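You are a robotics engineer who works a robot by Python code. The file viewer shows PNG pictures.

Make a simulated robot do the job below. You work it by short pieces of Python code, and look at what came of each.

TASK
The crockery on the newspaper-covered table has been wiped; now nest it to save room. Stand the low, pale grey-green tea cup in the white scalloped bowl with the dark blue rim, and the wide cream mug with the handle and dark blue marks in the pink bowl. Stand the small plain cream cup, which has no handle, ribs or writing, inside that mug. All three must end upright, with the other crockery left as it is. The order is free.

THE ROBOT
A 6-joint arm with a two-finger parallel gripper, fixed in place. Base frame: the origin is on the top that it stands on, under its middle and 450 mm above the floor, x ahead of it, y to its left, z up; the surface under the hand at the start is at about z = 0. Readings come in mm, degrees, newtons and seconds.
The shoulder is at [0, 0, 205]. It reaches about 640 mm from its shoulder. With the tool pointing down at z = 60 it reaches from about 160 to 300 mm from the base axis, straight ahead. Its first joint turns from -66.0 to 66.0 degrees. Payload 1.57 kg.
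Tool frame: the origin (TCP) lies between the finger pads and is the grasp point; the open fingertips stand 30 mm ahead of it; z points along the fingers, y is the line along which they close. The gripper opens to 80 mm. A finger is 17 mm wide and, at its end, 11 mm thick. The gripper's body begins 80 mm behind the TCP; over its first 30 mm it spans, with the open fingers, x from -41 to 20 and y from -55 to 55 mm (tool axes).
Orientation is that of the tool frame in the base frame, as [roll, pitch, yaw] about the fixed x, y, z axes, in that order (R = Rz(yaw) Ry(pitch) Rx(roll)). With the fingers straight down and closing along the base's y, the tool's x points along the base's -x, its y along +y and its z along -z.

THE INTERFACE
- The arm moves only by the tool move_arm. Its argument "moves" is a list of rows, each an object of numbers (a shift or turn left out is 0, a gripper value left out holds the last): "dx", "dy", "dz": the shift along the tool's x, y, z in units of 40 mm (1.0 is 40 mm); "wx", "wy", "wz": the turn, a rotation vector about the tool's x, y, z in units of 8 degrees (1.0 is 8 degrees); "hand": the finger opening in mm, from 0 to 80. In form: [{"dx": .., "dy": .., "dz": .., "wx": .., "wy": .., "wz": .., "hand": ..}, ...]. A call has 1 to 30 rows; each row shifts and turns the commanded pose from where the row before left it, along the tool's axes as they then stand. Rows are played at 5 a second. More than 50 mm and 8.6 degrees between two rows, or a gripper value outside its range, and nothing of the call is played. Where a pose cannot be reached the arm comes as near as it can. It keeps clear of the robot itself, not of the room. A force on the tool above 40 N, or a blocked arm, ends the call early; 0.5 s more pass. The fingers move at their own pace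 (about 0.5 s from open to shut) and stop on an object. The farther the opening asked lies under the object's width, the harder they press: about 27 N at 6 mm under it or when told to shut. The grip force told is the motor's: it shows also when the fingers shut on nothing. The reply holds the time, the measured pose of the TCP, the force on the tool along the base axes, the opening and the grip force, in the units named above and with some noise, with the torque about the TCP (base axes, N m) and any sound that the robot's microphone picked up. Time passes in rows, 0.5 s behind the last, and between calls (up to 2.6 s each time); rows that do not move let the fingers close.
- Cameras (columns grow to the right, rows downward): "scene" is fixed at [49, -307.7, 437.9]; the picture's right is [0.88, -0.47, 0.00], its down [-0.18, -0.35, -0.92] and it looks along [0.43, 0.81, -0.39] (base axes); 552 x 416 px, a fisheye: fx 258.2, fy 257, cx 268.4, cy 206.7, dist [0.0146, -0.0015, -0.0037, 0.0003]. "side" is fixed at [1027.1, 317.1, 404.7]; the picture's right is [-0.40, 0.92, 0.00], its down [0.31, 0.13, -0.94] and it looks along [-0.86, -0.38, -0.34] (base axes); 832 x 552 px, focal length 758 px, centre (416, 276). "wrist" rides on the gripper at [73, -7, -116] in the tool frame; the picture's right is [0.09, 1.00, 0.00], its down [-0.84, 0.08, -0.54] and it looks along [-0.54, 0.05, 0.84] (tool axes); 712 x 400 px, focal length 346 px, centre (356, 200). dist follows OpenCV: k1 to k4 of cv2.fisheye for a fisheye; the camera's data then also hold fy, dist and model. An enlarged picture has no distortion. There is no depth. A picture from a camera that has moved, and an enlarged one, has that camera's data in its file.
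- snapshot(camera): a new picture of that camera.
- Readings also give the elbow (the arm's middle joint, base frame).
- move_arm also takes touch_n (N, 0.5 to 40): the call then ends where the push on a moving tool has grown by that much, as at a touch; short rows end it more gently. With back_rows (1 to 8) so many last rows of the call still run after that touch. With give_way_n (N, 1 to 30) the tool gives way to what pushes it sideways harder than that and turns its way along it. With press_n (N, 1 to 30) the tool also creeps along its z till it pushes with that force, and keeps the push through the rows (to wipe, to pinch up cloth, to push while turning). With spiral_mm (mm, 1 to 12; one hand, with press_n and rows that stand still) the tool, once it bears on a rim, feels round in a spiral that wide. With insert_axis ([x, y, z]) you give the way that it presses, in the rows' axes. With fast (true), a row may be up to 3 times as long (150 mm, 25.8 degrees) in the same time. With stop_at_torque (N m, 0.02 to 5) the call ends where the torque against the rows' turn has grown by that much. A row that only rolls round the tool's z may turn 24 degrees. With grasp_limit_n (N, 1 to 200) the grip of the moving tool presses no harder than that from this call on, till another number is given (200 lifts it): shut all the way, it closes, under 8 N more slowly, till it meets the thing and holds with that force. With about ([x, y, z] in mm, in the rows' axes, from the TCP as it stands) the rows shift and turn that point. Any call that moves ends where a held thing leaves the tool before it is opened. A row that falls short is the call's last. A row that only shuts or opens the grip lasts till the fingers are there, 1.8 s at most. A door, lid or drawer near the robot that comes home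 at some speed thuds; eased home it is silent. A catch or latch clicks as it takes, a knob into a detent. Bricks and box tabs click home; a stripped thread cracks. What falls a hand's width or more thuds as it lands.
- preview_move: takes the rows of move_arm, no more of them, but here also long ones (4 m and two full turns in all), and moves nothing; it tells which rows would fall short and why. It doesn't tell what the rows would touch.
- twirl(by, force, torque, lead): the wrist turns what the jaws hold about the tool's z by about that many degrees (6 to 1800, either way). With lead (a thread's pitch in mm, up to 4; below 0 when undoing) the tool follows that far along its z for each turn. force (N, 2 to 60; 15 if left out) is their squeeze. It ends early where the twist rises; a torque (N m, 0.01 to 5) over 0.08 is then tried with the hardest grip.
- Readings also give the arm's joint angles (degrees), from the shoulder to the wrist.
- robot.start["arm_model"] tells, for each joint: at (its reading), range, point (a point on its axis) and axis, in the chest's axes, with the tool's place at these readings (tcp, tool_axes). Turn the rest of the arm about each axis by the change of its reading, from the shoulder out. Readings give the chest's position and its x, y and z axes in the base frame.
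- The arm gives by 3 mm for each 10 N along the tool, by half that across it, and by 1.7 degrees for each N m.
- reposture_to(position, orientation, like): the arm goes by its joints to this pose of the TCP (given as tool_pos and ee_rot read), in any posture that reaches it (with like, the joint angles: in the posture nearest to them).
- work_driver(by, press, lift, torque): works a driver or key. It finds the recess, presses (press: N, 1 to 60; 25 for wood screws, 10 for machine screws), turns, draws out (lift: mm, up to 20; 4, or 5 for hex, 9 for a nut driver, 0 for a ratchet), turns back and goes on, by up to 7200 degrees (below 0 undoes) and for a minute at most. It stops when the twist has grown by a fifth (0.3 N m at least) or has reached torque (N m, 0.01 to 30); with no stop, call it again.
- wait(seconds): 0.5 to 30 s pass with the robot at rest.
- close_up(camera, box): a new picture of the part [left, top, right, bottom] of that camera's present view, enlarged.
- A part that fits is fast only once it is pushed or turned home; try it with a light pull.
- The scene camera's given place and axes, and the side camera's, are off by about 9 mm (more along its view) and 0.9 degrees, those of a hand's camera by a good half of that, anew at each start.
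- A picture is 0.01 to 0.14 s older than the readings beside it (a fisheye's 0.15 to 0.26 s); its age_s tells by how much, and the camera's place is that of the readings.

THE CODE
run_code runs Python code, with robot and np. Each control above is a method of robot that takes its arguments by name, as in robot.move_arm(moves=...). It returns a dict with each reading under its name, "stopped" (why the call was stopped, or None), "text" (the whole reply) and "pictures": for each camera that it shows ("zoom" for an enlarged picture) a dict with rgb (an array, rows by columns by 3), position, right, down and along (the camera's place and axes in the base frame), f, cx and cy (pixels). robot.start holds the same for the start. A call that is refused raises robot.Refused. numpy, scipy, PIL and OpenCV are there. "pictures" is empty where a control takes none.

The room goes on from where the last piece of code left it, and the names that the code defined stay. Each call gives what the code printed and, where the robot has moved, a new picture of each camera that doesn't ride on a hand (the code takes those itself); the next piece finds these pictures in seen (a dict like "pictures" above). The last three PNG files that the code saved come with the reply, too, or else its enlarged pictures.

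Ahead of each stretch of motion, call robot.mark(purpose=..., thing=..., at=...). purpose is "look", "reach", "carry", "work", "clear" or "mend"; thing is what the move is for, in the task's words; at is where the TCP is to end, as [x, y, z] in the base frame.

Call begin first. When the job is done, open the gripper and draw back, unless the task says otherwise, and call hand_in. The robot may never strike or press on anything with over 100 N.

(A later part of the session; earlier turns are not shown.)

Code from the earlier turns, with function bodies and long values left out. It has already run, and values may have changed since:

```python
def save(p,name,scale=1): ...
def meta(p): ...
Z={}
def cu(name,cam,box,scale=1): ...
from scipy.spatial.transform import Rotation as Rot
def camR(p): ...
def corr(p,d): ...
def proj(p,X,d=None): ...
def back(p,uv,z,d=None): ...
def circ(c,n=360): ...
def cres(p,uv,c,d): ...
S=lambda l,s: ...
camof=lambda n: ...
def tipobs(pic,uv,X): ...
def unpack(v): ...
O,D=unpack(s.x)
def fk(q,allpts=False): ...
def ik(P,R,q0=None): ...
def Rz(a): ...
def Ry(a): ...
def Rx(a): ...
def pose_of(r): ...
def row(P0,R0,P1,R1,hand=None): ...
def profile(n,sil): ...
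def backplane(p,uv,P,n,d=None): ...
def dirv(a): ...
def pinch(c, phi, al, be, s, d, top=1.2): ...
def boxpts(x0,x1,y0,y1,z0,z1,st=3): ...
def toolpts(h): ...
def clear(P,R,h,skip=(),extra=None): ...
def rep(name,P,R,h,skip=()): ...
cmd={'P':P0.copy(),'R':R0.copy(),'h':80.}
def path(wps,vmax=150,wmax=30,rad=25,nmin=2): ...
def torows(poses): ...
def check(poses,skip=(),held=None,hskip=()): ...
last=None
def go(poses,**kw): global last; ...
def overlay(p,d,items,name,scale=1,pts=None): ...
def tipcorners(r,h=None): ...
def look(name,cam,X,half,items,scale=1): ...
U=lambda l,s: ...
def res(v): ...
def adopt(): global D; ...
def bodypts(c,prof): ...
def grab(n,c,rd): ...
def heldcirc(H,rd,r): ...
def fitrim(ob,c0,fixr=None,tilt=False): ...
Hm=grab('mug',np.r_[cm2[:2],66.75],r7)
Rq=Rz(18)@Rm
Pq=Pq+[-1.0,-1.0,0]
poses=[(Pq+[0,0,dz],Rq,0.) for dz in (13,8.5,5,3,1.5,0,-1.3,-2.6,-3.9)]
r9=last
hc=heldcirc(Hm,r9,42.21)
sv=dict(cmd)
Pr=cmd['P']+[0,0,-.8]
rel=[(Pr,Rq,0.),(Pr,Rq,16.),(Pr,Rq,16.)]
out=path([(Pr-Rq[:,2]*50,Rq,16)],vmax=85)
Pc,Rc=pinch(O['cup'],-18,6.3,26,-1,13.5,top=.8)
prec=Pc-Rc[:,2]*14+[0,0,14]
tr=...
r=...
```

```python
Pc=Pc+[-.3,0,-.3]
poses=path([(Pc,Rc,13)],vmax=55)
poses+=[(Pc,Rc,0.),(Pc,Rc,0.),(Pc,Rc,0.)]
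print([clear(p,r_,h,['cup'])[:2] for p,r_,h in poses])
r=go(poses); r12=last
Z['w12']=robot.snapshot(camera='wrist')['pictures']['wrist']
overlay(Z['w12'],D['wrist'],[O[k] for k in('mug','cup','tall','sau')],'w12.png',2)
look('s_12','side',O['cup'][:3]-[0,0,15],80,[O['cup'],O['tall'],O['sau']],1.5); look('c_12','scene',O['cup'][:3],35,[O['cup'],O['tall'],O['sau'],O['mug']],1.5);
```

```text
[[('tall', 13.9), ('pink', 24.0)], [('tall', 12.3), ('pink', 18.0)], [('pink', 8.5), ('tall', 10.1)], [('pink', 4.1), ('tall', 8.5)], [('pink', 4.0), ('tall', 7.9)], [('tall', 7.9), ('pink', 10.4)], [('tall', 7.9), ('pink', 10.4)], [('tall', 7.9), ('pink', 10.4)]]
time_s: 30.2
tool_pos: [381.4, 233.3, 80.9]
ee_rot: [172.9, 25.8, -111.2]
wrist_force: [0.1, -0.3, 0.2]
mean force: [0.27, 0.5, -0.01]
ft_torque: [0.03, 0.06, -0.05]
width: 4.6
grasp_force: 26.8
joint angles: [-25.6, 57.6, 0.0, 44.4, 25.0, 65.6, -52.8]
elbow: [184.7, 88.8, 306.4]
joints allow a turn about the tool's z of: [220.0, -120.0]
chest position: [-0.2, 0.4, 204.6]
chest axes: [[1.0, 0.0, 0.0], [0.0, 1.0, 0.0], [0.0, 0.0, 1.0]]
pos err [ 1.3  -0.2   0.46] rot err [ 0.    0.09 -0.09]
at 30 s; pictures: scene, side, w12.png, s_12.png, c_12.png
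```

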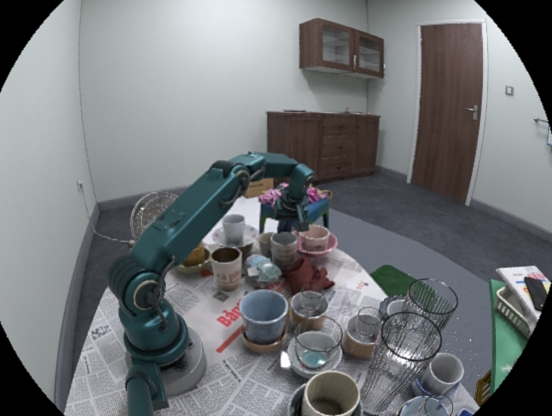

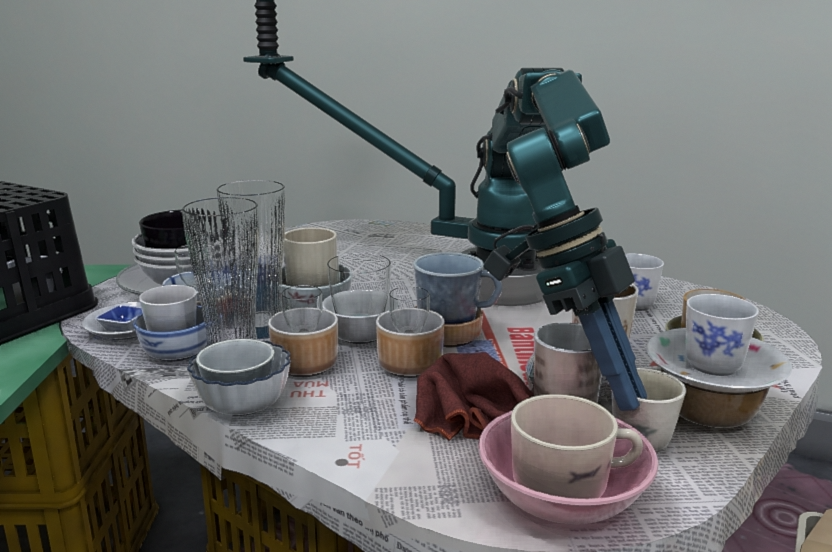

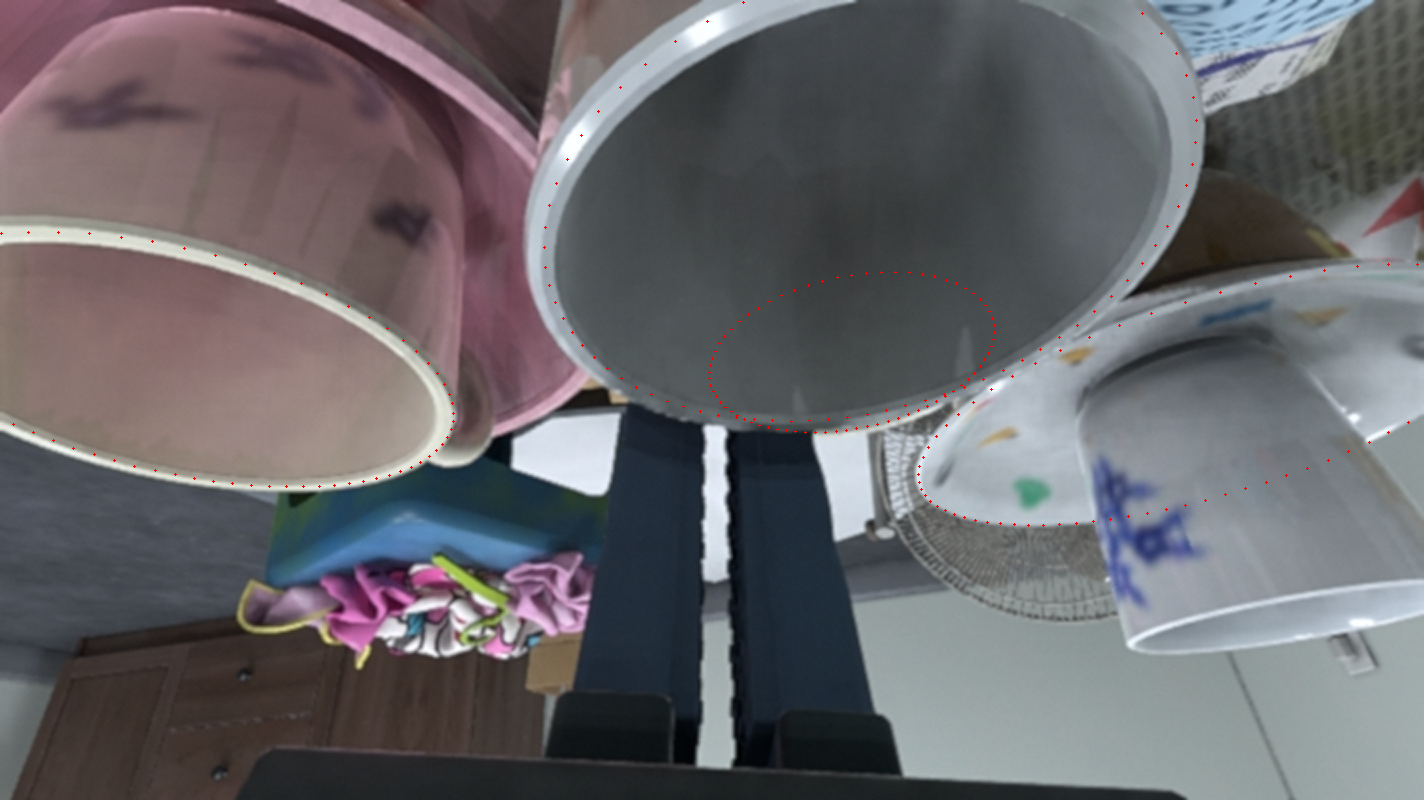

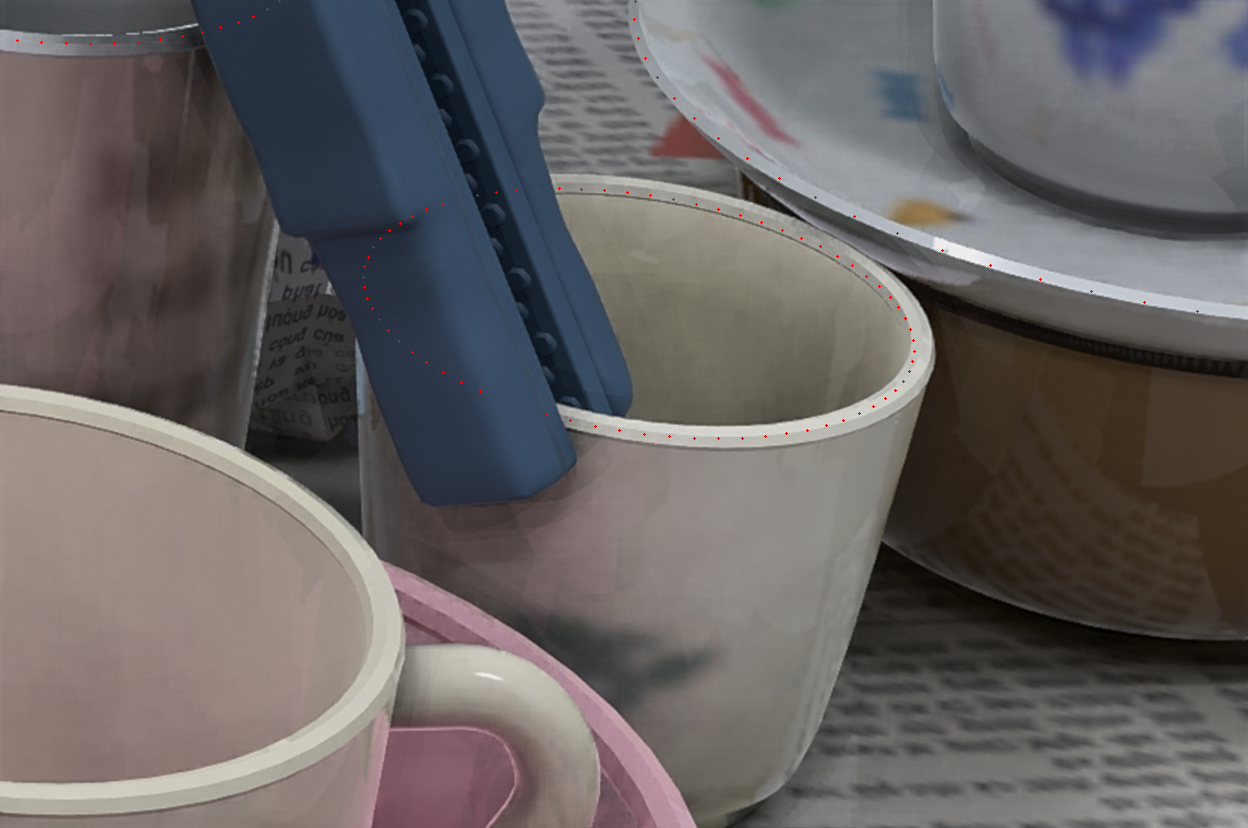

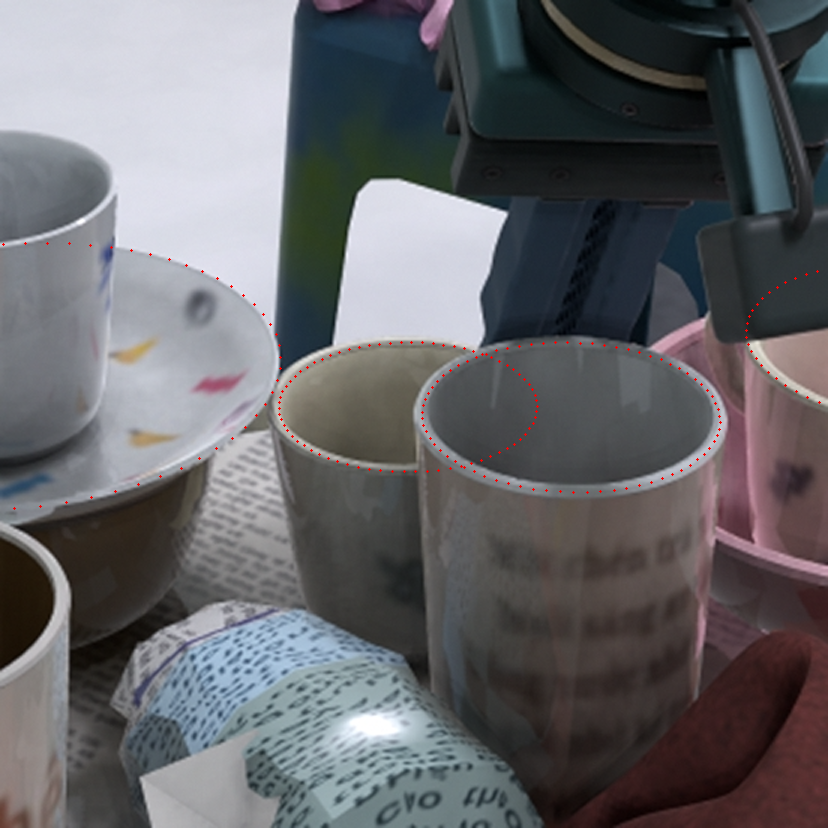

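```python
mo=[('w10',U([(704,318),(730,268),(800,227),(890,211),(970,220),(1015,255),(1020,290),(985,345),(900,385),(840,391),(740,370)],2)),
('w11',U([(5,200),(40,155),(130,136),(250,150),(360,195),(445,265),(477,325),(455,380),(350,404),(220,385),(90,330),(20,265)],2)),
('w12',U([(20,233),(150,242),(280,278),(390,340),(445,410),(420,465),(320,488),(180,476),(50,440)],2)),
('s_11',U([(141,490),(170,420),(250,381),(360,371),(480,385),(590,425),(660,480),(675,530),(640,595),(560,632),(460,642),(340,627),(230,585),(160,535)],1.5))]
cm3,am3=fitrim(mo,O['mug'],fixr=42.21,tilt=True)
cm4,_=fitrim(mo,O['mug'],tilt=True)
cc,ac=fitrim([('s_12',U([(570,184),(660,190),(760,214),(850,257),(910,310),(923,350),(895,400),(820,429),(720,436),(620,426),(575,414)],1.5)),
('c_12',U([(277,405),(295,368),(350,347),(420,342),(465,348),(295,440),(350,463),(405,468)],1.5))],O['cup'],fixr=32.2,tilt=True)
O['mug']=cm3.copy()
Hc=grab('cup',np.r_[cc[:2],62.9],r12); print(Hc['c'])
cupold=O.pop('cup')
def cuppose(c,yaw,tilt=0):
    az=np.arctan2(c[1],c[0]); R=Rot.from_rotvec(np.radians(tilt)*np.array([np.sin(az),-np.cos(az),0])).as_matrix()@Rz(yaw)@Rc
    return np.array(c)-R@Hc['c'],R
c0=Pc+Rc@Hc['c']; print(c0)
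cf=np.r_[O['mug'][:2]-6.8*dirv(-88)[:2],O['mug'][2]+4]; print(cf)
ra=dirv(24)
wp=[cuppose(c0+[9,-1,2.5],0),cuppose(c0+[13,-1,42],-14),cuppose(c0+[30,-7,92],-48,1),cuppose(np.r_[O['mug'][:2],153]-7*ra,-70,6),cuppose(np.r_[O['mug'][:2],122]-3.5*ra+[0,2,0],-70,3.5),cuppose(cf+[0,-2.2,20],-70,0)]
first=path([(*wp[0],0)],vmax=40)[:-1]
sv=dict(cmd); cmd.update(P=first[-1][0],R=first[-1][1])
poses=first+path([(*w,0) for w in wp],vmax=100,wmax=32,rad=16); cmd.update(sv)
print(len(poses)); check(poses,[],Hc['pts'])
```

```text
centre [469.72 201.22  75.16] r 42.21 tilt deg [ 0.79 -0.67] rms 0.72
centre [469.69 201.17  75.16] r 42.12 tilt deg [ 0.77 -0.72] rms 0.72
centre [351.3  254.14  63.21] r 32.2 tilt deg [0.15 0.55] rms 0.21
[ 0.14 32.87 24.17]
[350.   254.3   62.39]
[469.48 208.01  79.16]
20
[381. 233.  81.] 0 [-26.  58.  44.  25.  66. -53.] 0.0 [('tall', 8.3), ('pink', 9.2)] [('sau', -3.8), ('tall', 9.1)]
[385. 233.  82.] 0 [-25.  59.  41.  25.  68. -52.] 0.0 [('pink', 6.3), ('tall', 9.4)] [('sau', -0.9), ('tall', 8.8)]
[388. 233.  83.] 0 [-25.  61.  38.  24.  69. -52.] 0.0 [('pink', 3.8), ('tall', 10.6)] [('sau', 2.1), ('tall', 8.7)]
[389. 232.  86.] 0 [-25.  60.  38.  24.  69. -51.] 0.0 [('pink', 6.1), ('tall', 12.1)] [('sau', 3.2), ('tall', 8.8)]
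[388. 230.  97.] 0 [-25.  56.  43.  23.  66. -47.] 0.0 [('tall', 15.8), ('pink', 16.7)] [('sau', 5.7), ('tall', 8.8)]
[388. 227. 114.] 0 [-26.  51.  49.  22.  63. -40.] 0.0 [('tall', 21.7), ('pink', 34.0)] [('tall', 9.1), ('sau', 9.7)]
[387. 224. 127.] 0 [-27.  47.  54.  20.  60. -33.] 0.0 [('tall', 25.0), ('mug', 38.0)] [('tall', 10.7), ('sau', 12.5)]
[386. 222. 137.] 0 [-28.  43.  58.  17.  57. -26.] 0.0 [('tall', 26.6), ('mug', 43.1)] [('tall', 11.2), ('sau', 16.8)]
[386. 219. 146.] 0 [-29.  40.  62.  14.  54. -17.] 0.0 [('tall', 27.9), ('mug', 49.4)] [('tall', 13.3), ('pink', 22.1)]
[385. 216. 155.] 0 [-31.  37.  65.  10.  52.  -8.] 0.0 [('tall', 31.3), ('mug', 56.7)] [('tall', 13.0), ('pink', 28.1)]
[385. 213. 164.] 0 [-32.  35.  68.   6.  50.   1.] 0.0 [('tall', 36.9), ('mug', 64.6)] [('tall', 14.4), ('pink', 35.9)]
[389. 208. 170.] 0 [-33.  34.  69.   2.  50.   9.] 0.0 [('tall', 42.5), ('mug', 68.4)] [('tall', 15.3), ('mug', 33.2)]
[402. 198. 171.] 0 [-32.  35.  68.  -0.  48.  15.] 0.0 [('tall', 47.3), ('mug', 64.9)] [('tall', 17.4), ('mug', 18.9)]
[418. 187. 170.] 0 [-30.  37.  66.  -3.  47.  20.] 0.0 [('tall', 55.6), ('mug', 62.4)] [('mug', 13.7), ('tall', 24.7)]
[434. 175. 170.] 0 [-29.  39.  64.  -5.  47.  25.] 0.0 [('mug', 61.5), ('tall', 67.1)] [('mug', 12.4), ('tall', 37.0)]
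[448. 166. 166.] 0 [-28.  41.  61.  -7.  46.  29.] 0.0 [('mug', 58.1), ('tall', 77.7)] [('mug', 9.1), ('pink', 37.5)]
[455. 164. 152.] 0 [-27.  44.  59.  -8.  47.  31.] 0.0 [('mug', 44.3), ('pink', 72.6)] [('mug', -4.7), ('pink', 23.6)]
[457. 167. 133.] 0 [-27.  49.  54.  -8.  48.  31.] 0.0 [('mug', 25.0), ('pink', 53.3)] [('mug', -24.2), ('pink', 4.2)]
[459. 170. 122.] 0 [-27.  53.  49.  -7.  51.  30.] 0.0 [('mug', 13.2), ('pink', 41.5)] [('mug', -35.8), ('pink', -7.7)]
[460. 170. 117.] 0 [-28.  54.  47.  -7.  53.  30.] 0.0 [('mug', 8.8), ('pink', 37.2)] [('mug', -40.4), ('pink', -12.1)]
every row is in reach
at 30 s; pictures: scene, side
```

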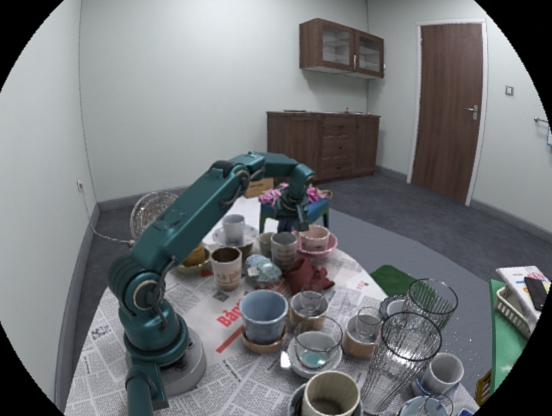

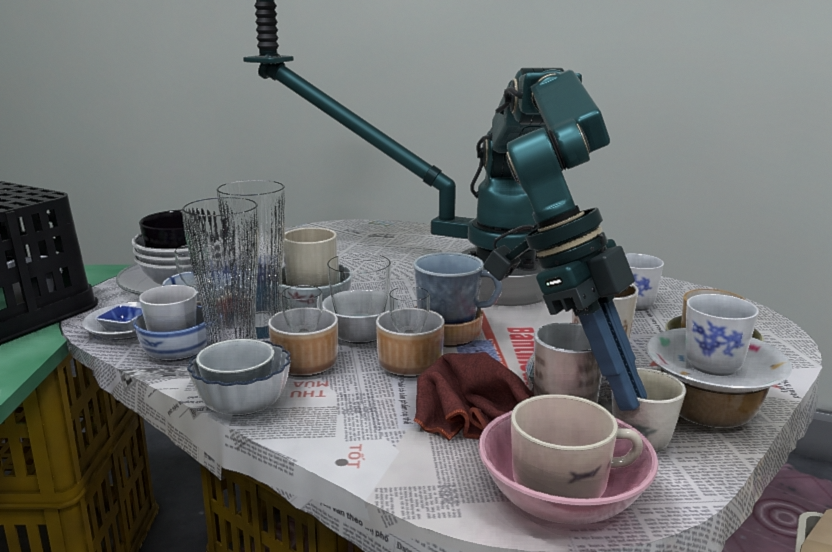

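```python
wp=[cuppose(c0+[11,-1.5,3.5],0),cuppose(c0+[15,-1,42],-14),cuppose(c0+[32,-6,94],-48,1),cuppose(np.r_[O['mug'][:2],157]-3.5*ra+[0,1,0],-70,3.5),cuppose(np.r_[O['mug'][:2],122]-1.5*ra+[0,2.5,0],-70,1.5),cuppose(cf+[-.8,-2.5,21],-70,0)]
first=path([(*wp[0],0)],vmax=35)[:-1]
sv=dict(cmd); cmd.update(P=first[-1][0],R=first[-1][1])
poses=first+path([(*w,0) for w in wp],vmax=90,wmax=30,rad=16); cmd.update(sv)
for p,r_,h in poses:
    X=Hc['pts']@r_.T+p; X=X[X[:,2]<77]; rr=np.hypot(*(X[:,:2]-O['mug'][:2]).T) if len(X) else np.array([0])
    print(p.round(0),clear(p,r_,4)[:1],clear(p,r_,4,[],Hc['pts'])[:2],round(40.5-rr.max(),1))
pv=robot.preview_move(moves=torows(poses))['text']; print(pv)
Pf,Rf=cuppose(cf,-70,0)
if 'every row' in pv:
    robot.mark(purpose='carry',thing='small plain cream cup',at=Pf.round(0).tolist())
    r=go(poses); r13=last
    hc=heldcirc(Hc,r13,32.2)
    Z['w13']=robot.snapshot(camera='wrist')['pictures']['wrist']
    overlay(Z['w13'],D['wrist'],[hc,O['mug']],'w13.png',2)
    T=tipcorners(r13)
    look('s_13','side',O['mug'][:3]+[0,0,10],75,[hc,O['mug'],T],1.5); look('c_13','scene',O['mug'][:3]+[0,0,10],24,[hc,O['mug'],T],1.5);
```

```text
[382. 233.  81.] [('pink', 7.0)] [('sau', -3.5), ('tall', 9.0)] -122.6
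[386. 233.  82.] [('pink', 3.6)] [('sau', 0.1), ('tall', 8.6)] -118.8
[390. 232.  83.] [('pink', 3.2)] [('sau', 3.8), ('tall', 8.5)] -114.9
[391. 232.  86.] [('pink', 6.2)] [('sau', 5.1), ('tall', 8.5)] -113.5
[390. 230.  97.] [('pink', 16.4)] [('sau', 7.5), ('tall', 8.8)] -111.2
[390. 227. 113.] [('tall', 22.3)] [('tall', 9.2), ('sau', 11.3)] -107.1
[389. 225. 126.] [('tall', 26.0)] [('tall', 11.2), ('sau', 13.6)] -105.2
[388. 222. 136.] [('tall', 28.0)] [('tall', 11.6), ('pink', 16.5)] -100.7
[388. 220. 145.] [('tall', 29.5)] [('tall', 14.2), ('pink', 20.8)] -95.1
[387. 217. 154.] [('tall', 32.4)] [('tall', 14.2), ('pink', 27.2)] -88.6
[387. 215. 163.] [('tall', 37.6)] [('tall', 15.9), ('pink', 35.2)] 40.5
[389. 211. 171.] [('tall', 43.6)] [('tall', 17.3), ('mug', 35.5)] 40.5
[399. 203. 174.] [('tall', 48.6)] [('tall', 19.3), ('mug', 25.1)] 40.5
[414. 193. 174.] [('tall', 55.6)] [('mug', 17.1), ('tall', 24.2)] 40.5
[429. 183. 174.] [('tall', 65.4)] [('mug', 16.5), ('tall', 33.4)] 40.5
[444. 173. 174.] [('mug', 65.2)] [('mug', 16.3), ('pink', 44.6)] 40.5
[455. 167. 167.] [('mug', 58.8)] [('mug', 9.9), ('pink', 38.3)] 40.5
[458. 167. 152.] [('mug', 43.1)] [('mug', -5.8), ('pink', 22.5)] 16.6
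[459. 168. 133.] [('mug', 24.9)] [('mug', -24.0), ('pink', 4.3)] 9.5
[459. 170. 122.] [('mug', 13.8)] [('mug', -35.1), ('pink', -6.9)] 6.8
[459. 170. 118.] [('mug', 9.6)] [('mug', -39.4), ('pink', -11.1)] 6.3
every row is in reach
time_s: 34.9
tool_pos: [460.2, 169.6, 119.5]
ee_rot: [173.2, 25.8, 178.8]
wrist_force: [-1.1, 0.0, -0.4]
ft_torque: [-0.01, 0.01, 0.02]
width: 4.6
grasp_force: 27.2
joint angles: [-27.5, 54.1, 0.0, 47.0, -7.4, 53.0, 30.2]
elbow: [174.0, 91.1, 320.2]
joints allow a turn about the tool's z of: [140.0, -200.0]
chest position: [-0.2, 0.4, 204.6]
chest axes: [[1.0, 0.0, 0.0], [0.0, 1.0, 0.0], [0.0, 0.0, 1.0]]
pos err [ 0.76 -0.51  1.29] rot err [-0.18  0.03 -0.22]
at 35 s; pictures: scene, side, w13.png, s_13.png, c_13.png
```

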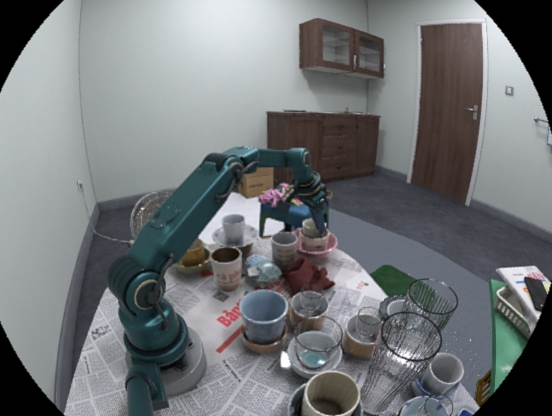

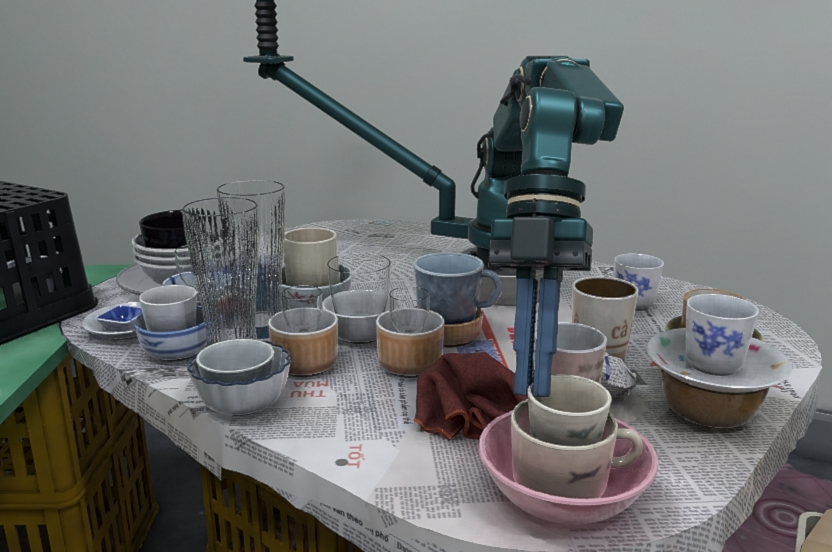

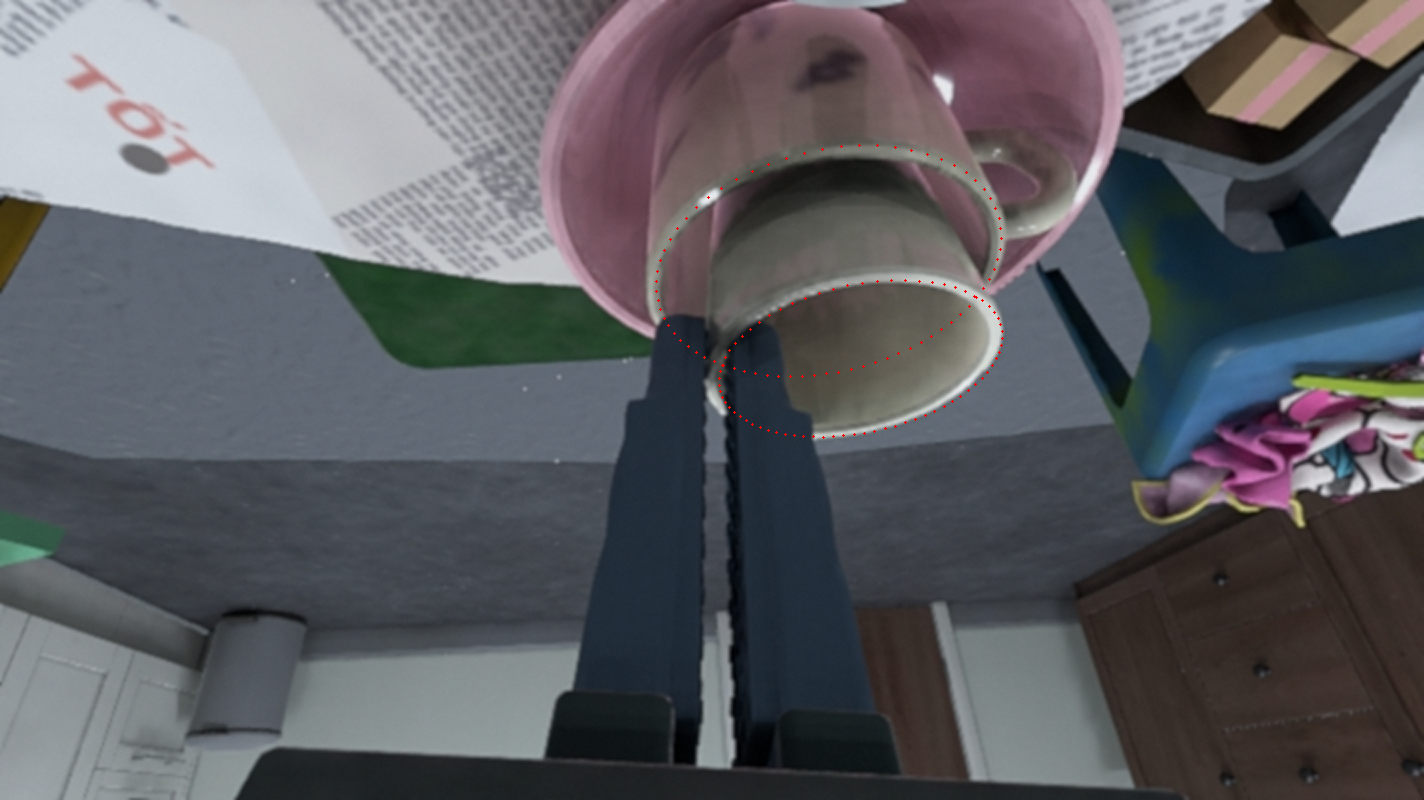

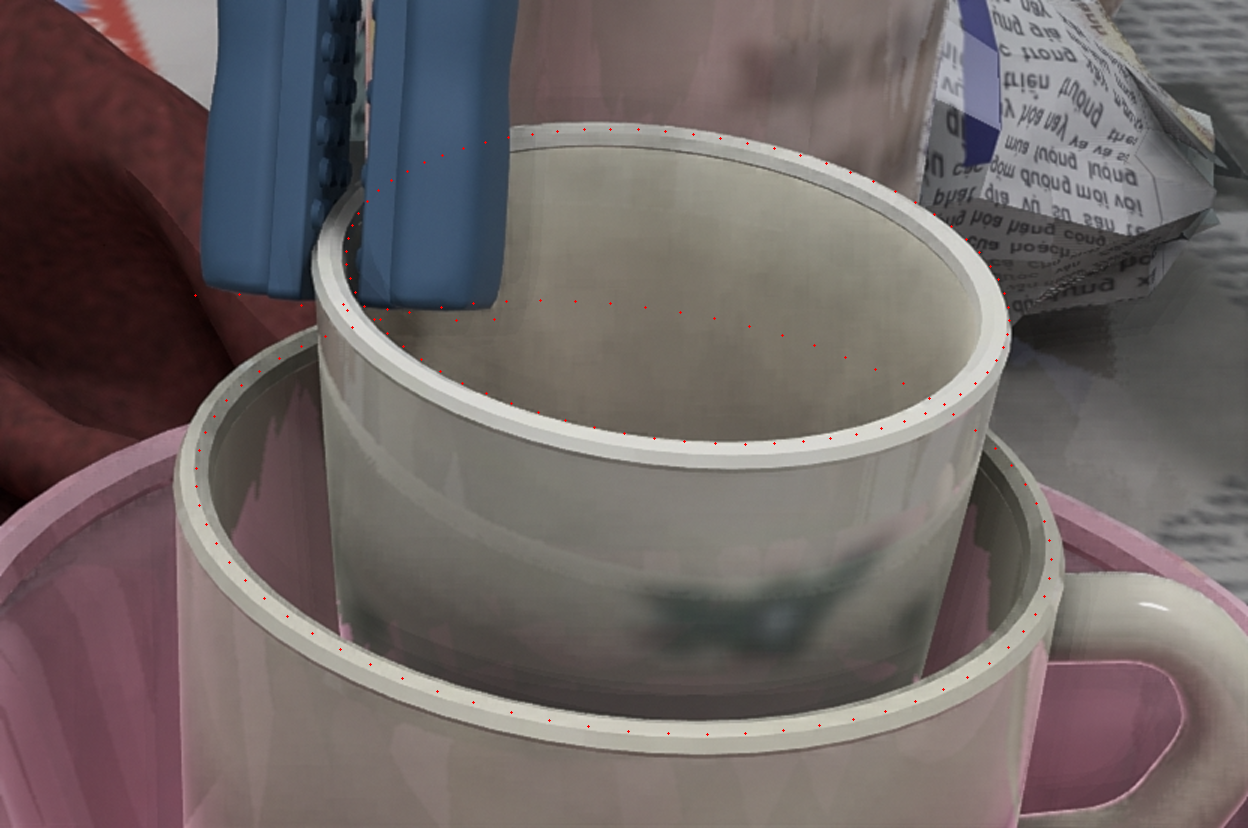

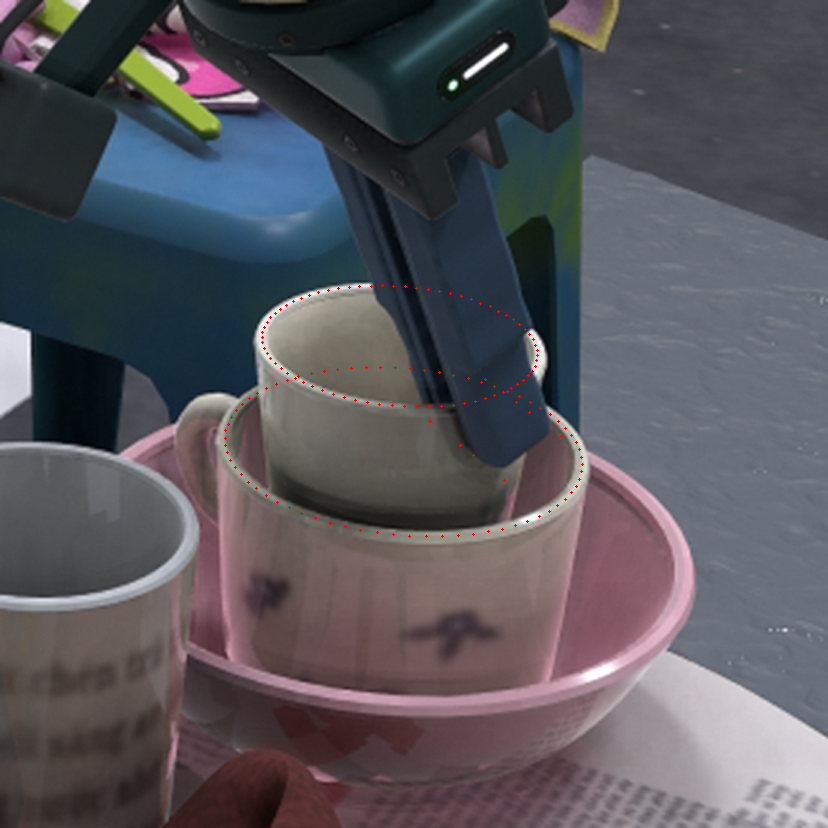

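```python
cupobs=[('s_13',U([(328,270),(345,215),(520,138),(620,134),(740,148),(860,188),(950,250),(994,320),(975,378),(900,428),(800,451),(720,455),(600,441),(480,406),(380,348)],1.5)),
('c_13',U([(260,338),(280,305),(330,289),(370,286),(275,372),(330,396),(400,407),(445,408),(540,345),(543,365)],1.5)),
('w13',U([(712,385),(735,335),(800,294),(890,277),(960,286),(995,320),(990,360),(940,405),(870,431),(820,436)],2))]
mugobs=[('s_13',U([(191,480),(210,415),(260,366),(305,342),(1000,455),(1035,510),(1046,570),(1015,640),(930,698),(820,730),(700,739),(560,723),(420,685),(300,625),(220,550)],1.5)),
('c_13',U([(224,440),(238,405),(240,480),(300,513),(380,532),(460,536),(540,520),(580,485),(578,440),(555,415)],1.5)),
('w13',U([(653,290),(670,232),(720,187),(790,160),(860,151),(930,160),(980,190),(999,235),(990,275)],2))]
c1,a1=fitrim(cupobs,np.r_[cf[:2],101,32.2],fixr=32.2,tilt=True)
m1,b1=fitrim(mugobs,O['mug'],fixr=42.21,tilt=True)
fitrim(cupobs,np.r_[cf[:2],101,32.2],tilt=True); fitrim(mugobs,O['mug'],tilt=True)
print('cup - mug',c1[:3]-m1[:3]); P,R=pose_of(r13); print('pred',P+R@Hc['c'],R@Hc['ax'])
p=robot.close_up(camera='side',box=[500,365,580,425])['pictures']['zoom']; Z['s_13b']=p; save(p,'s_13b.png',1.5); print(p['f'])
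p=robot.close_up(camera='wrist',box=[300,120,420,220])['pictures']['zoom']; Z['w_13b']=p; save(p,'w_13b.png',1.5); print(p['f'])
```

```text
centre [469.94 204.03 100.62] r 32.2 tilt deg [-0.04  0.02] rms 0.53
centre [470.09 200.85  75.22] r 42.21 tilt deg [ 0.18 -0.07] rms 0.45
centre [470.09 204.   100.73] r 32.77 tilt deg [-0.21  0.41] rms 0.5
centre [470.19 200.86  75.29] r 42.4 tilt deg [ 0.1  -0.05] rms 0.45
cup - mug [-0.14  3.18 25.4 ]
pred [469.57 204.91 101.33] [0. 0. 1.]
6976.4
1383.9
at 35 s; pictures: s_13b.png, w_13b.png
```

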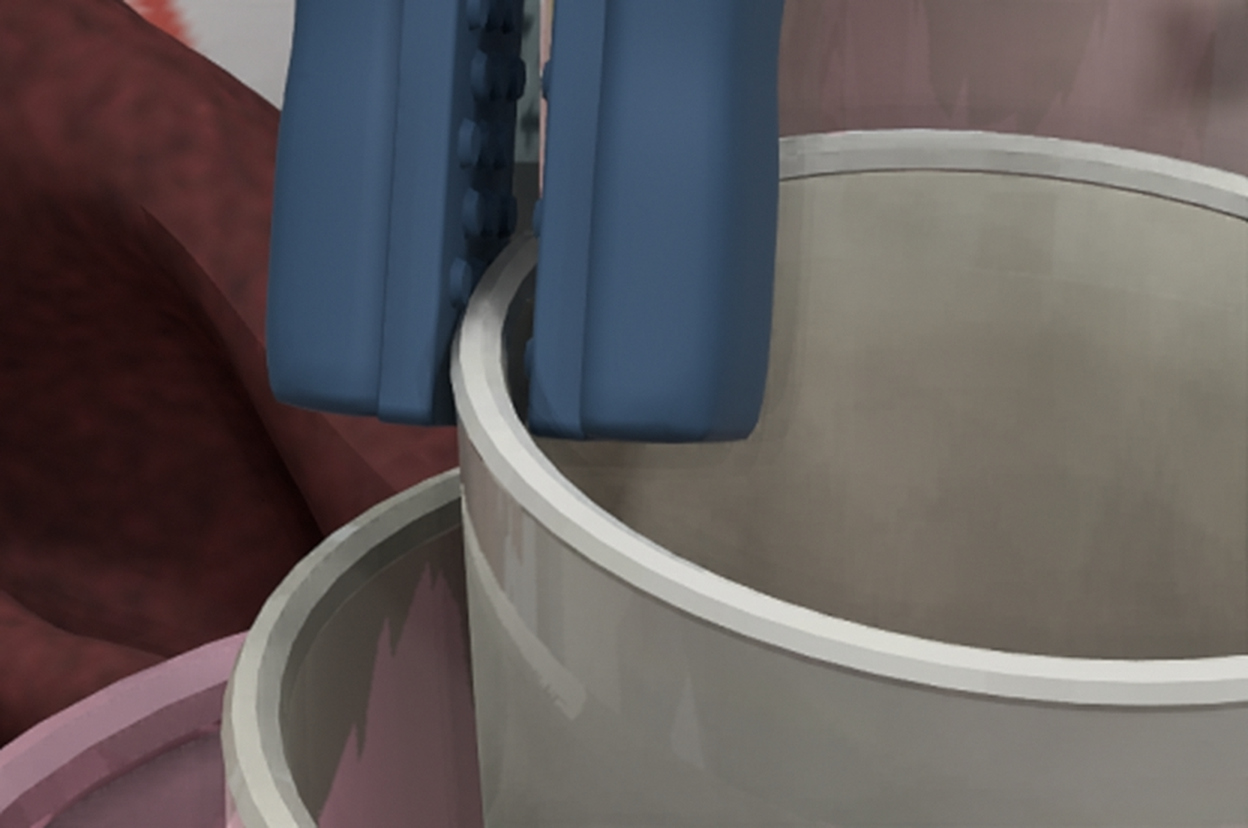

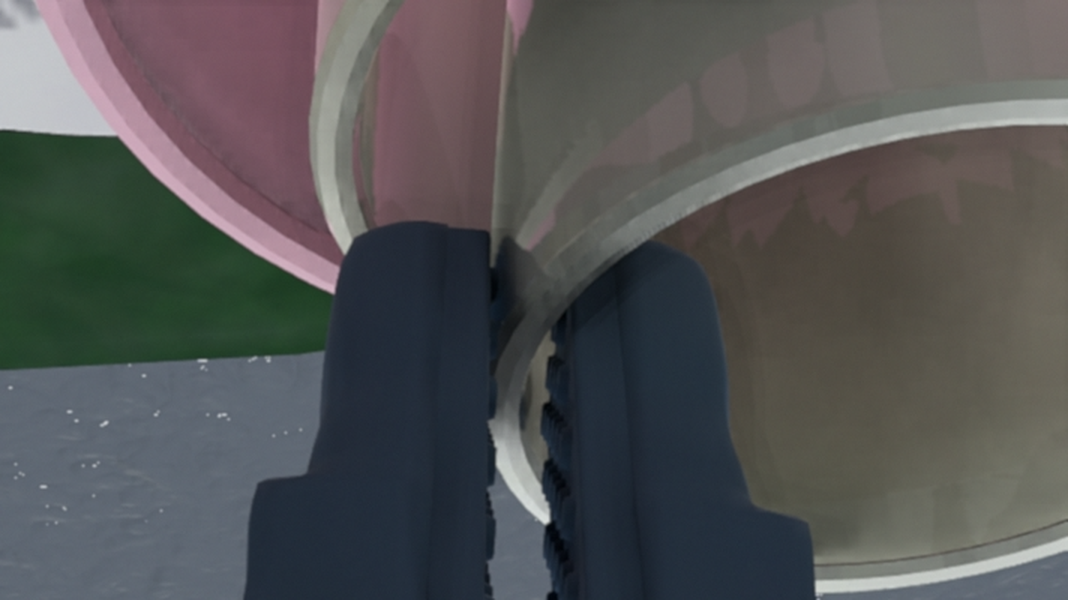

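```python
B=cmd['P']+[-.2,3.1,0]; Rf=cmd['R'].copy()
poses=[(B+[0,-1.3,-3],Rf,0.)]+[(B+[0,0,-dz],Rf,0.) for dz in (6.5,10,13,15.5,17.5,19,20.3,21.6,22.9,24.2)]
r=go(poses,touch_n=2.0); r14=last
hc=heldcirc(Hc,r14,32.2)
Z['w14']=robot.snapshot(camera='wrist')['pictures']['wrist']
overlay(Z['w14'],D['wrist'],[hc,m1],'w14.png',2)
look('s_14','side',O['mug'][:3]+[0,0,10],75,[hc,m1],1.5); look('c_14','scene',O['mug'][:3]+[0,0,10],24,[hc,m1],1.5);
```

```text
time_s: 37.8
tool_pos: [460.0, 173.4, 96.1]
ee_rot: [172.9, 25.9, 178.7]
wrist_force: [1.0, -0.1, 0.5]
ft_torque: [0.03, -0.04, 0.01]
width: 4.6
grasp_force: 26.9
joint angles: [-28.0, 55.5, 0.0, 50.8, -8.2, 47.8, 31.7]
elbow: [176.7, 95.1, 314.1]
joints allow a turn about the tool's z of: [140.0, -200.0]
chest position: [-0.2, 0.4, 204.6]
chest axes: [[1.0, 0.0, 0.0], [0.0, 1.0, 0.0], [0.0, 0.0, 1.0]]
stopped in row 11: the force on the tool changed by as much as was asked; the commanded pose now lies on the row's line, as far along as the tool got
pos err [0.76 0.19 2.09] rot err [ 0.09 -0.07 -0.19]
at 38 s; pictures: scene, side, w14.png, s_14.png, c_14.png
```

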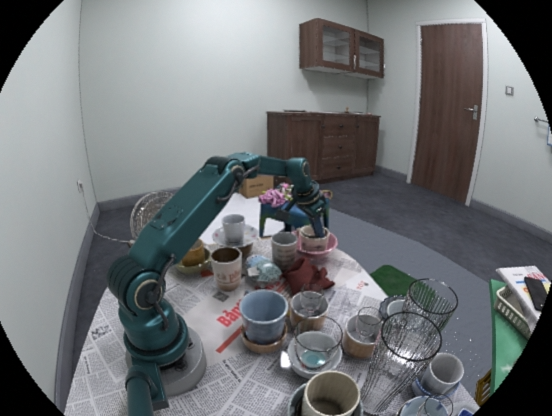

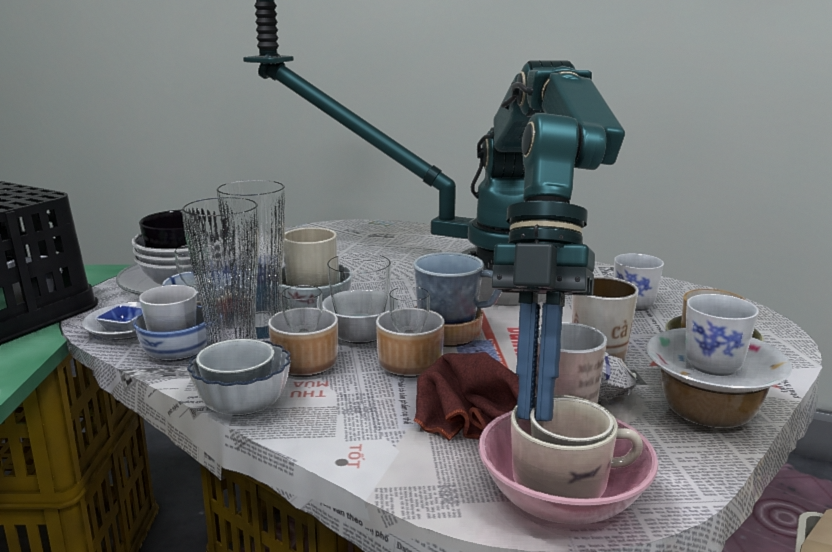

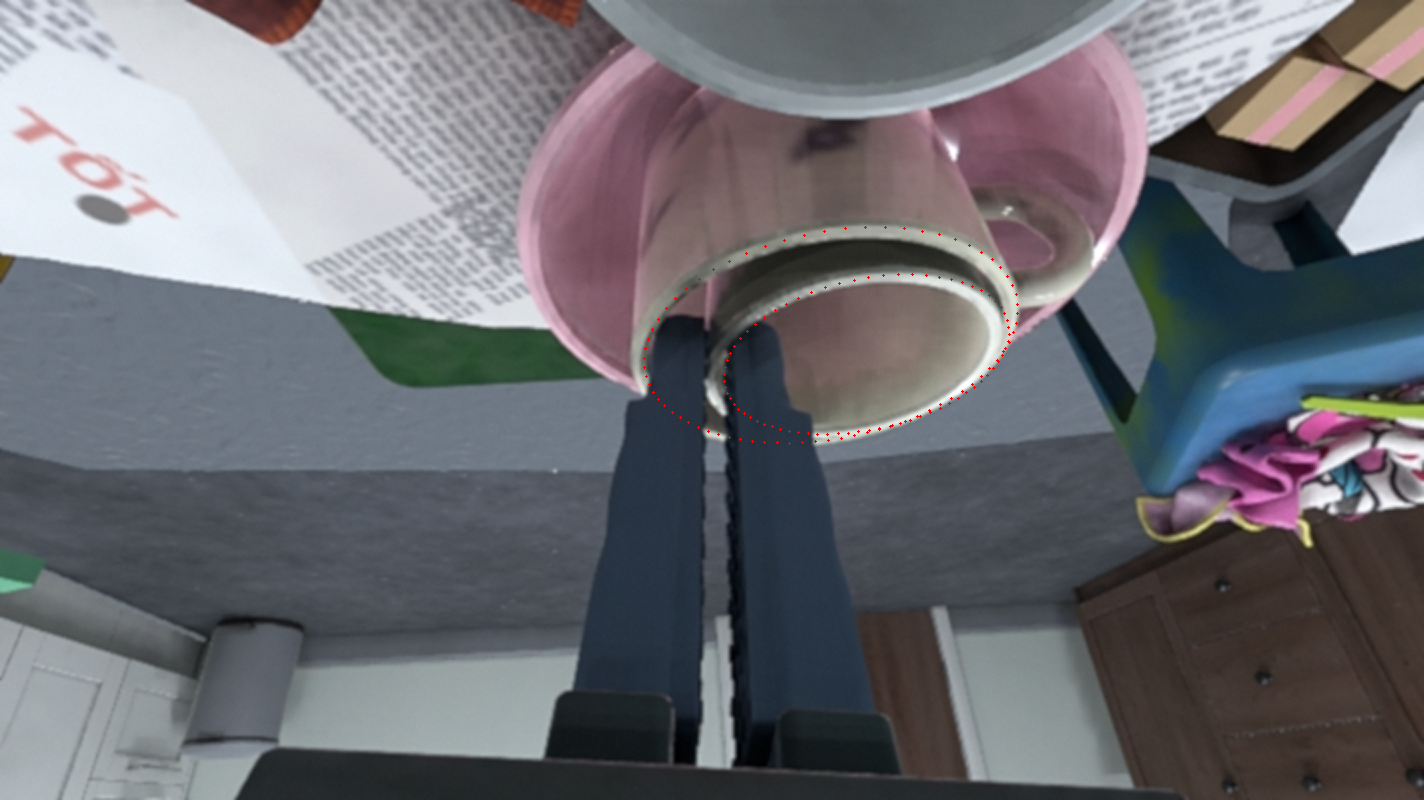

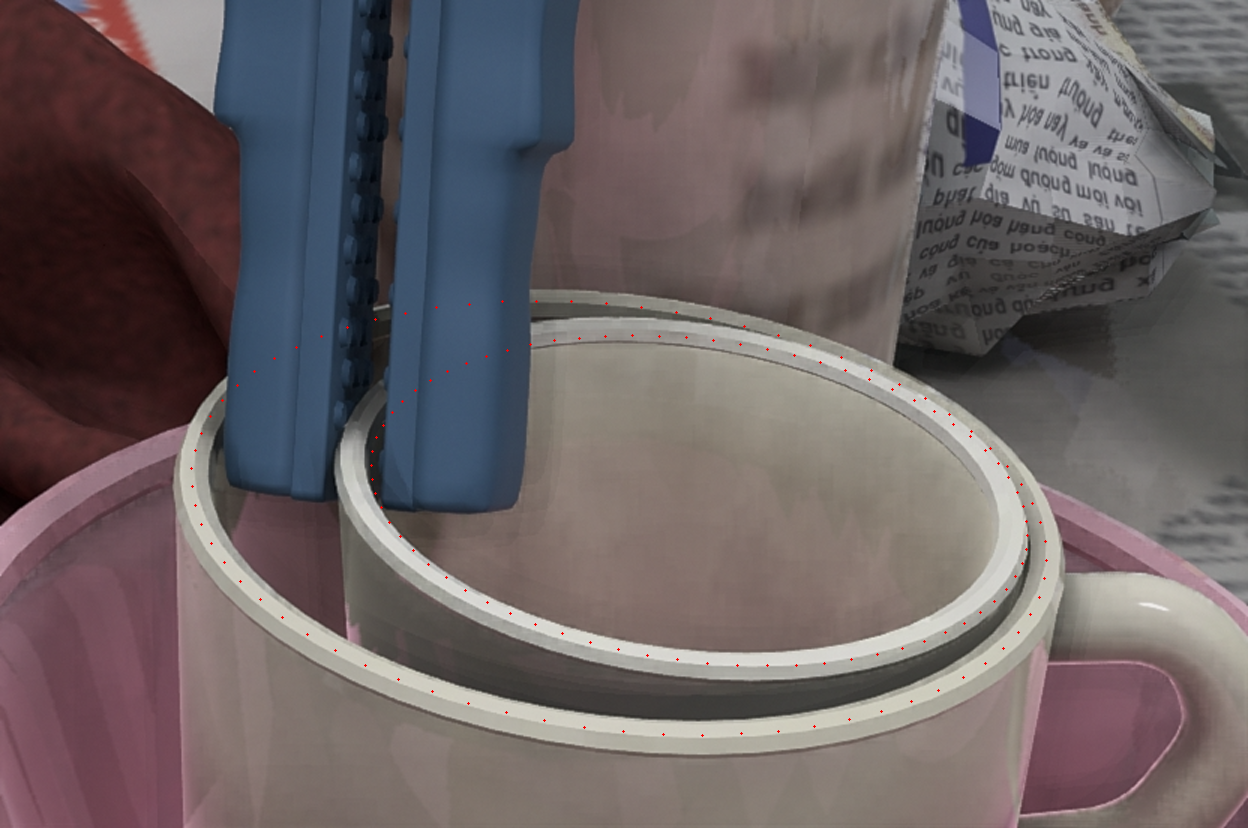

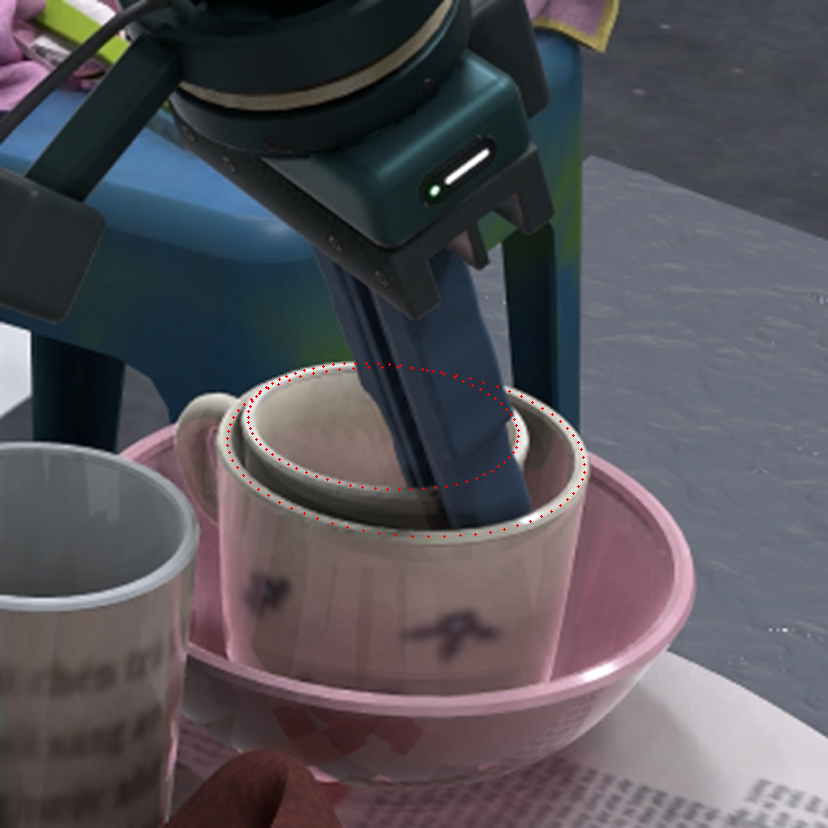

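```python
cmd.update(P=np.array([B[0],B[1],95.6]),R=Rf.copy(),h=0.); sv=dict(cmd)
Pr=cmd['P']+0.7*Rf[:,1]
rel=[(Pr,Rf,8.2),(Pr,Rf,8.2)]
slow=[(Pr-Rf[:,2]*d,Rf,8.2) for d in (2,6,13)]
cmd.update(P=slow[-1][0],h=8.2)
up=[(Pr-Rf[:,2]*d+[0,0,0],Rf,h) for d,h in ((24,8.2),(40,8.2),(60,22),(80,44),(98,66),(110,80),(115,80))]
cmd.update(sv); poses=rel+slow+up
print([clear(p,r_,h)[0] for p,r_,h in poses]); pv=robot.preview_move(moves=torows(poses))['text']; print(pv)
robot.mark(purpose='clear',thing='small plain cream cup',at=poses[-1][0].round(0).tolist())
r=go(poses); r15=last
Z['w15']=robot.snapshot(camera='wrist')['pictures']['wrist']
overlay(Z['w15'],D['wrist'],[m1,O['pink'],O['tall'],O['sau']],'w15.png',2)
look('s_15','side',O['pink'][:3]+[0,0,5],120,[m1,O['pink']],1.5); look('c_15','scene',O['mug'][:3],30,[m1,O['pink'],O['tall']],1.5);
```

```text
[('mug', -12.0), ('mug', -12.0), ('mug', -10.6), ('mug', -7.3), ('mug', -1.5), ('mug', 8.3), ('mug', 23.0), ('mug', 41.7), ('tall', 58.0), ('tall', 67.3), ('tall', 75.7), ('tall', 78.8)]
every row is in reach
time_s: 40.6
tool_pos: [409.0, 160.7, 198.8]
ee_rot: [173.3, 26.0, 178.8]
wrist_force: [0.2, 0.1, -0.7]
ft_torque: [-0.01, 0.0, 0.02]
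width: 79.9
grasp_force: 0.0
joint angles: [-30.2, 34.3, 0.0, 61.4, -8.5, 58.7, 32.4]
elbow: [130.2, 74.5, 379.7]
joints allow a turn about the tool's z of: [140.0, -200.0]
chest position: [-0.2, 0.4, 204.6]
chest axes: [[1.0, 0.0, 0.0], [0.0, 1.0, 0.0], [0.0, 0.0, 1.0]]
pos err [-0.23 -0.11  0.39] rot err [-0.28 -0.16 -0.27]
at 41 s; pictures: scene, side, w15.png, s_15.png, c_15.png
```

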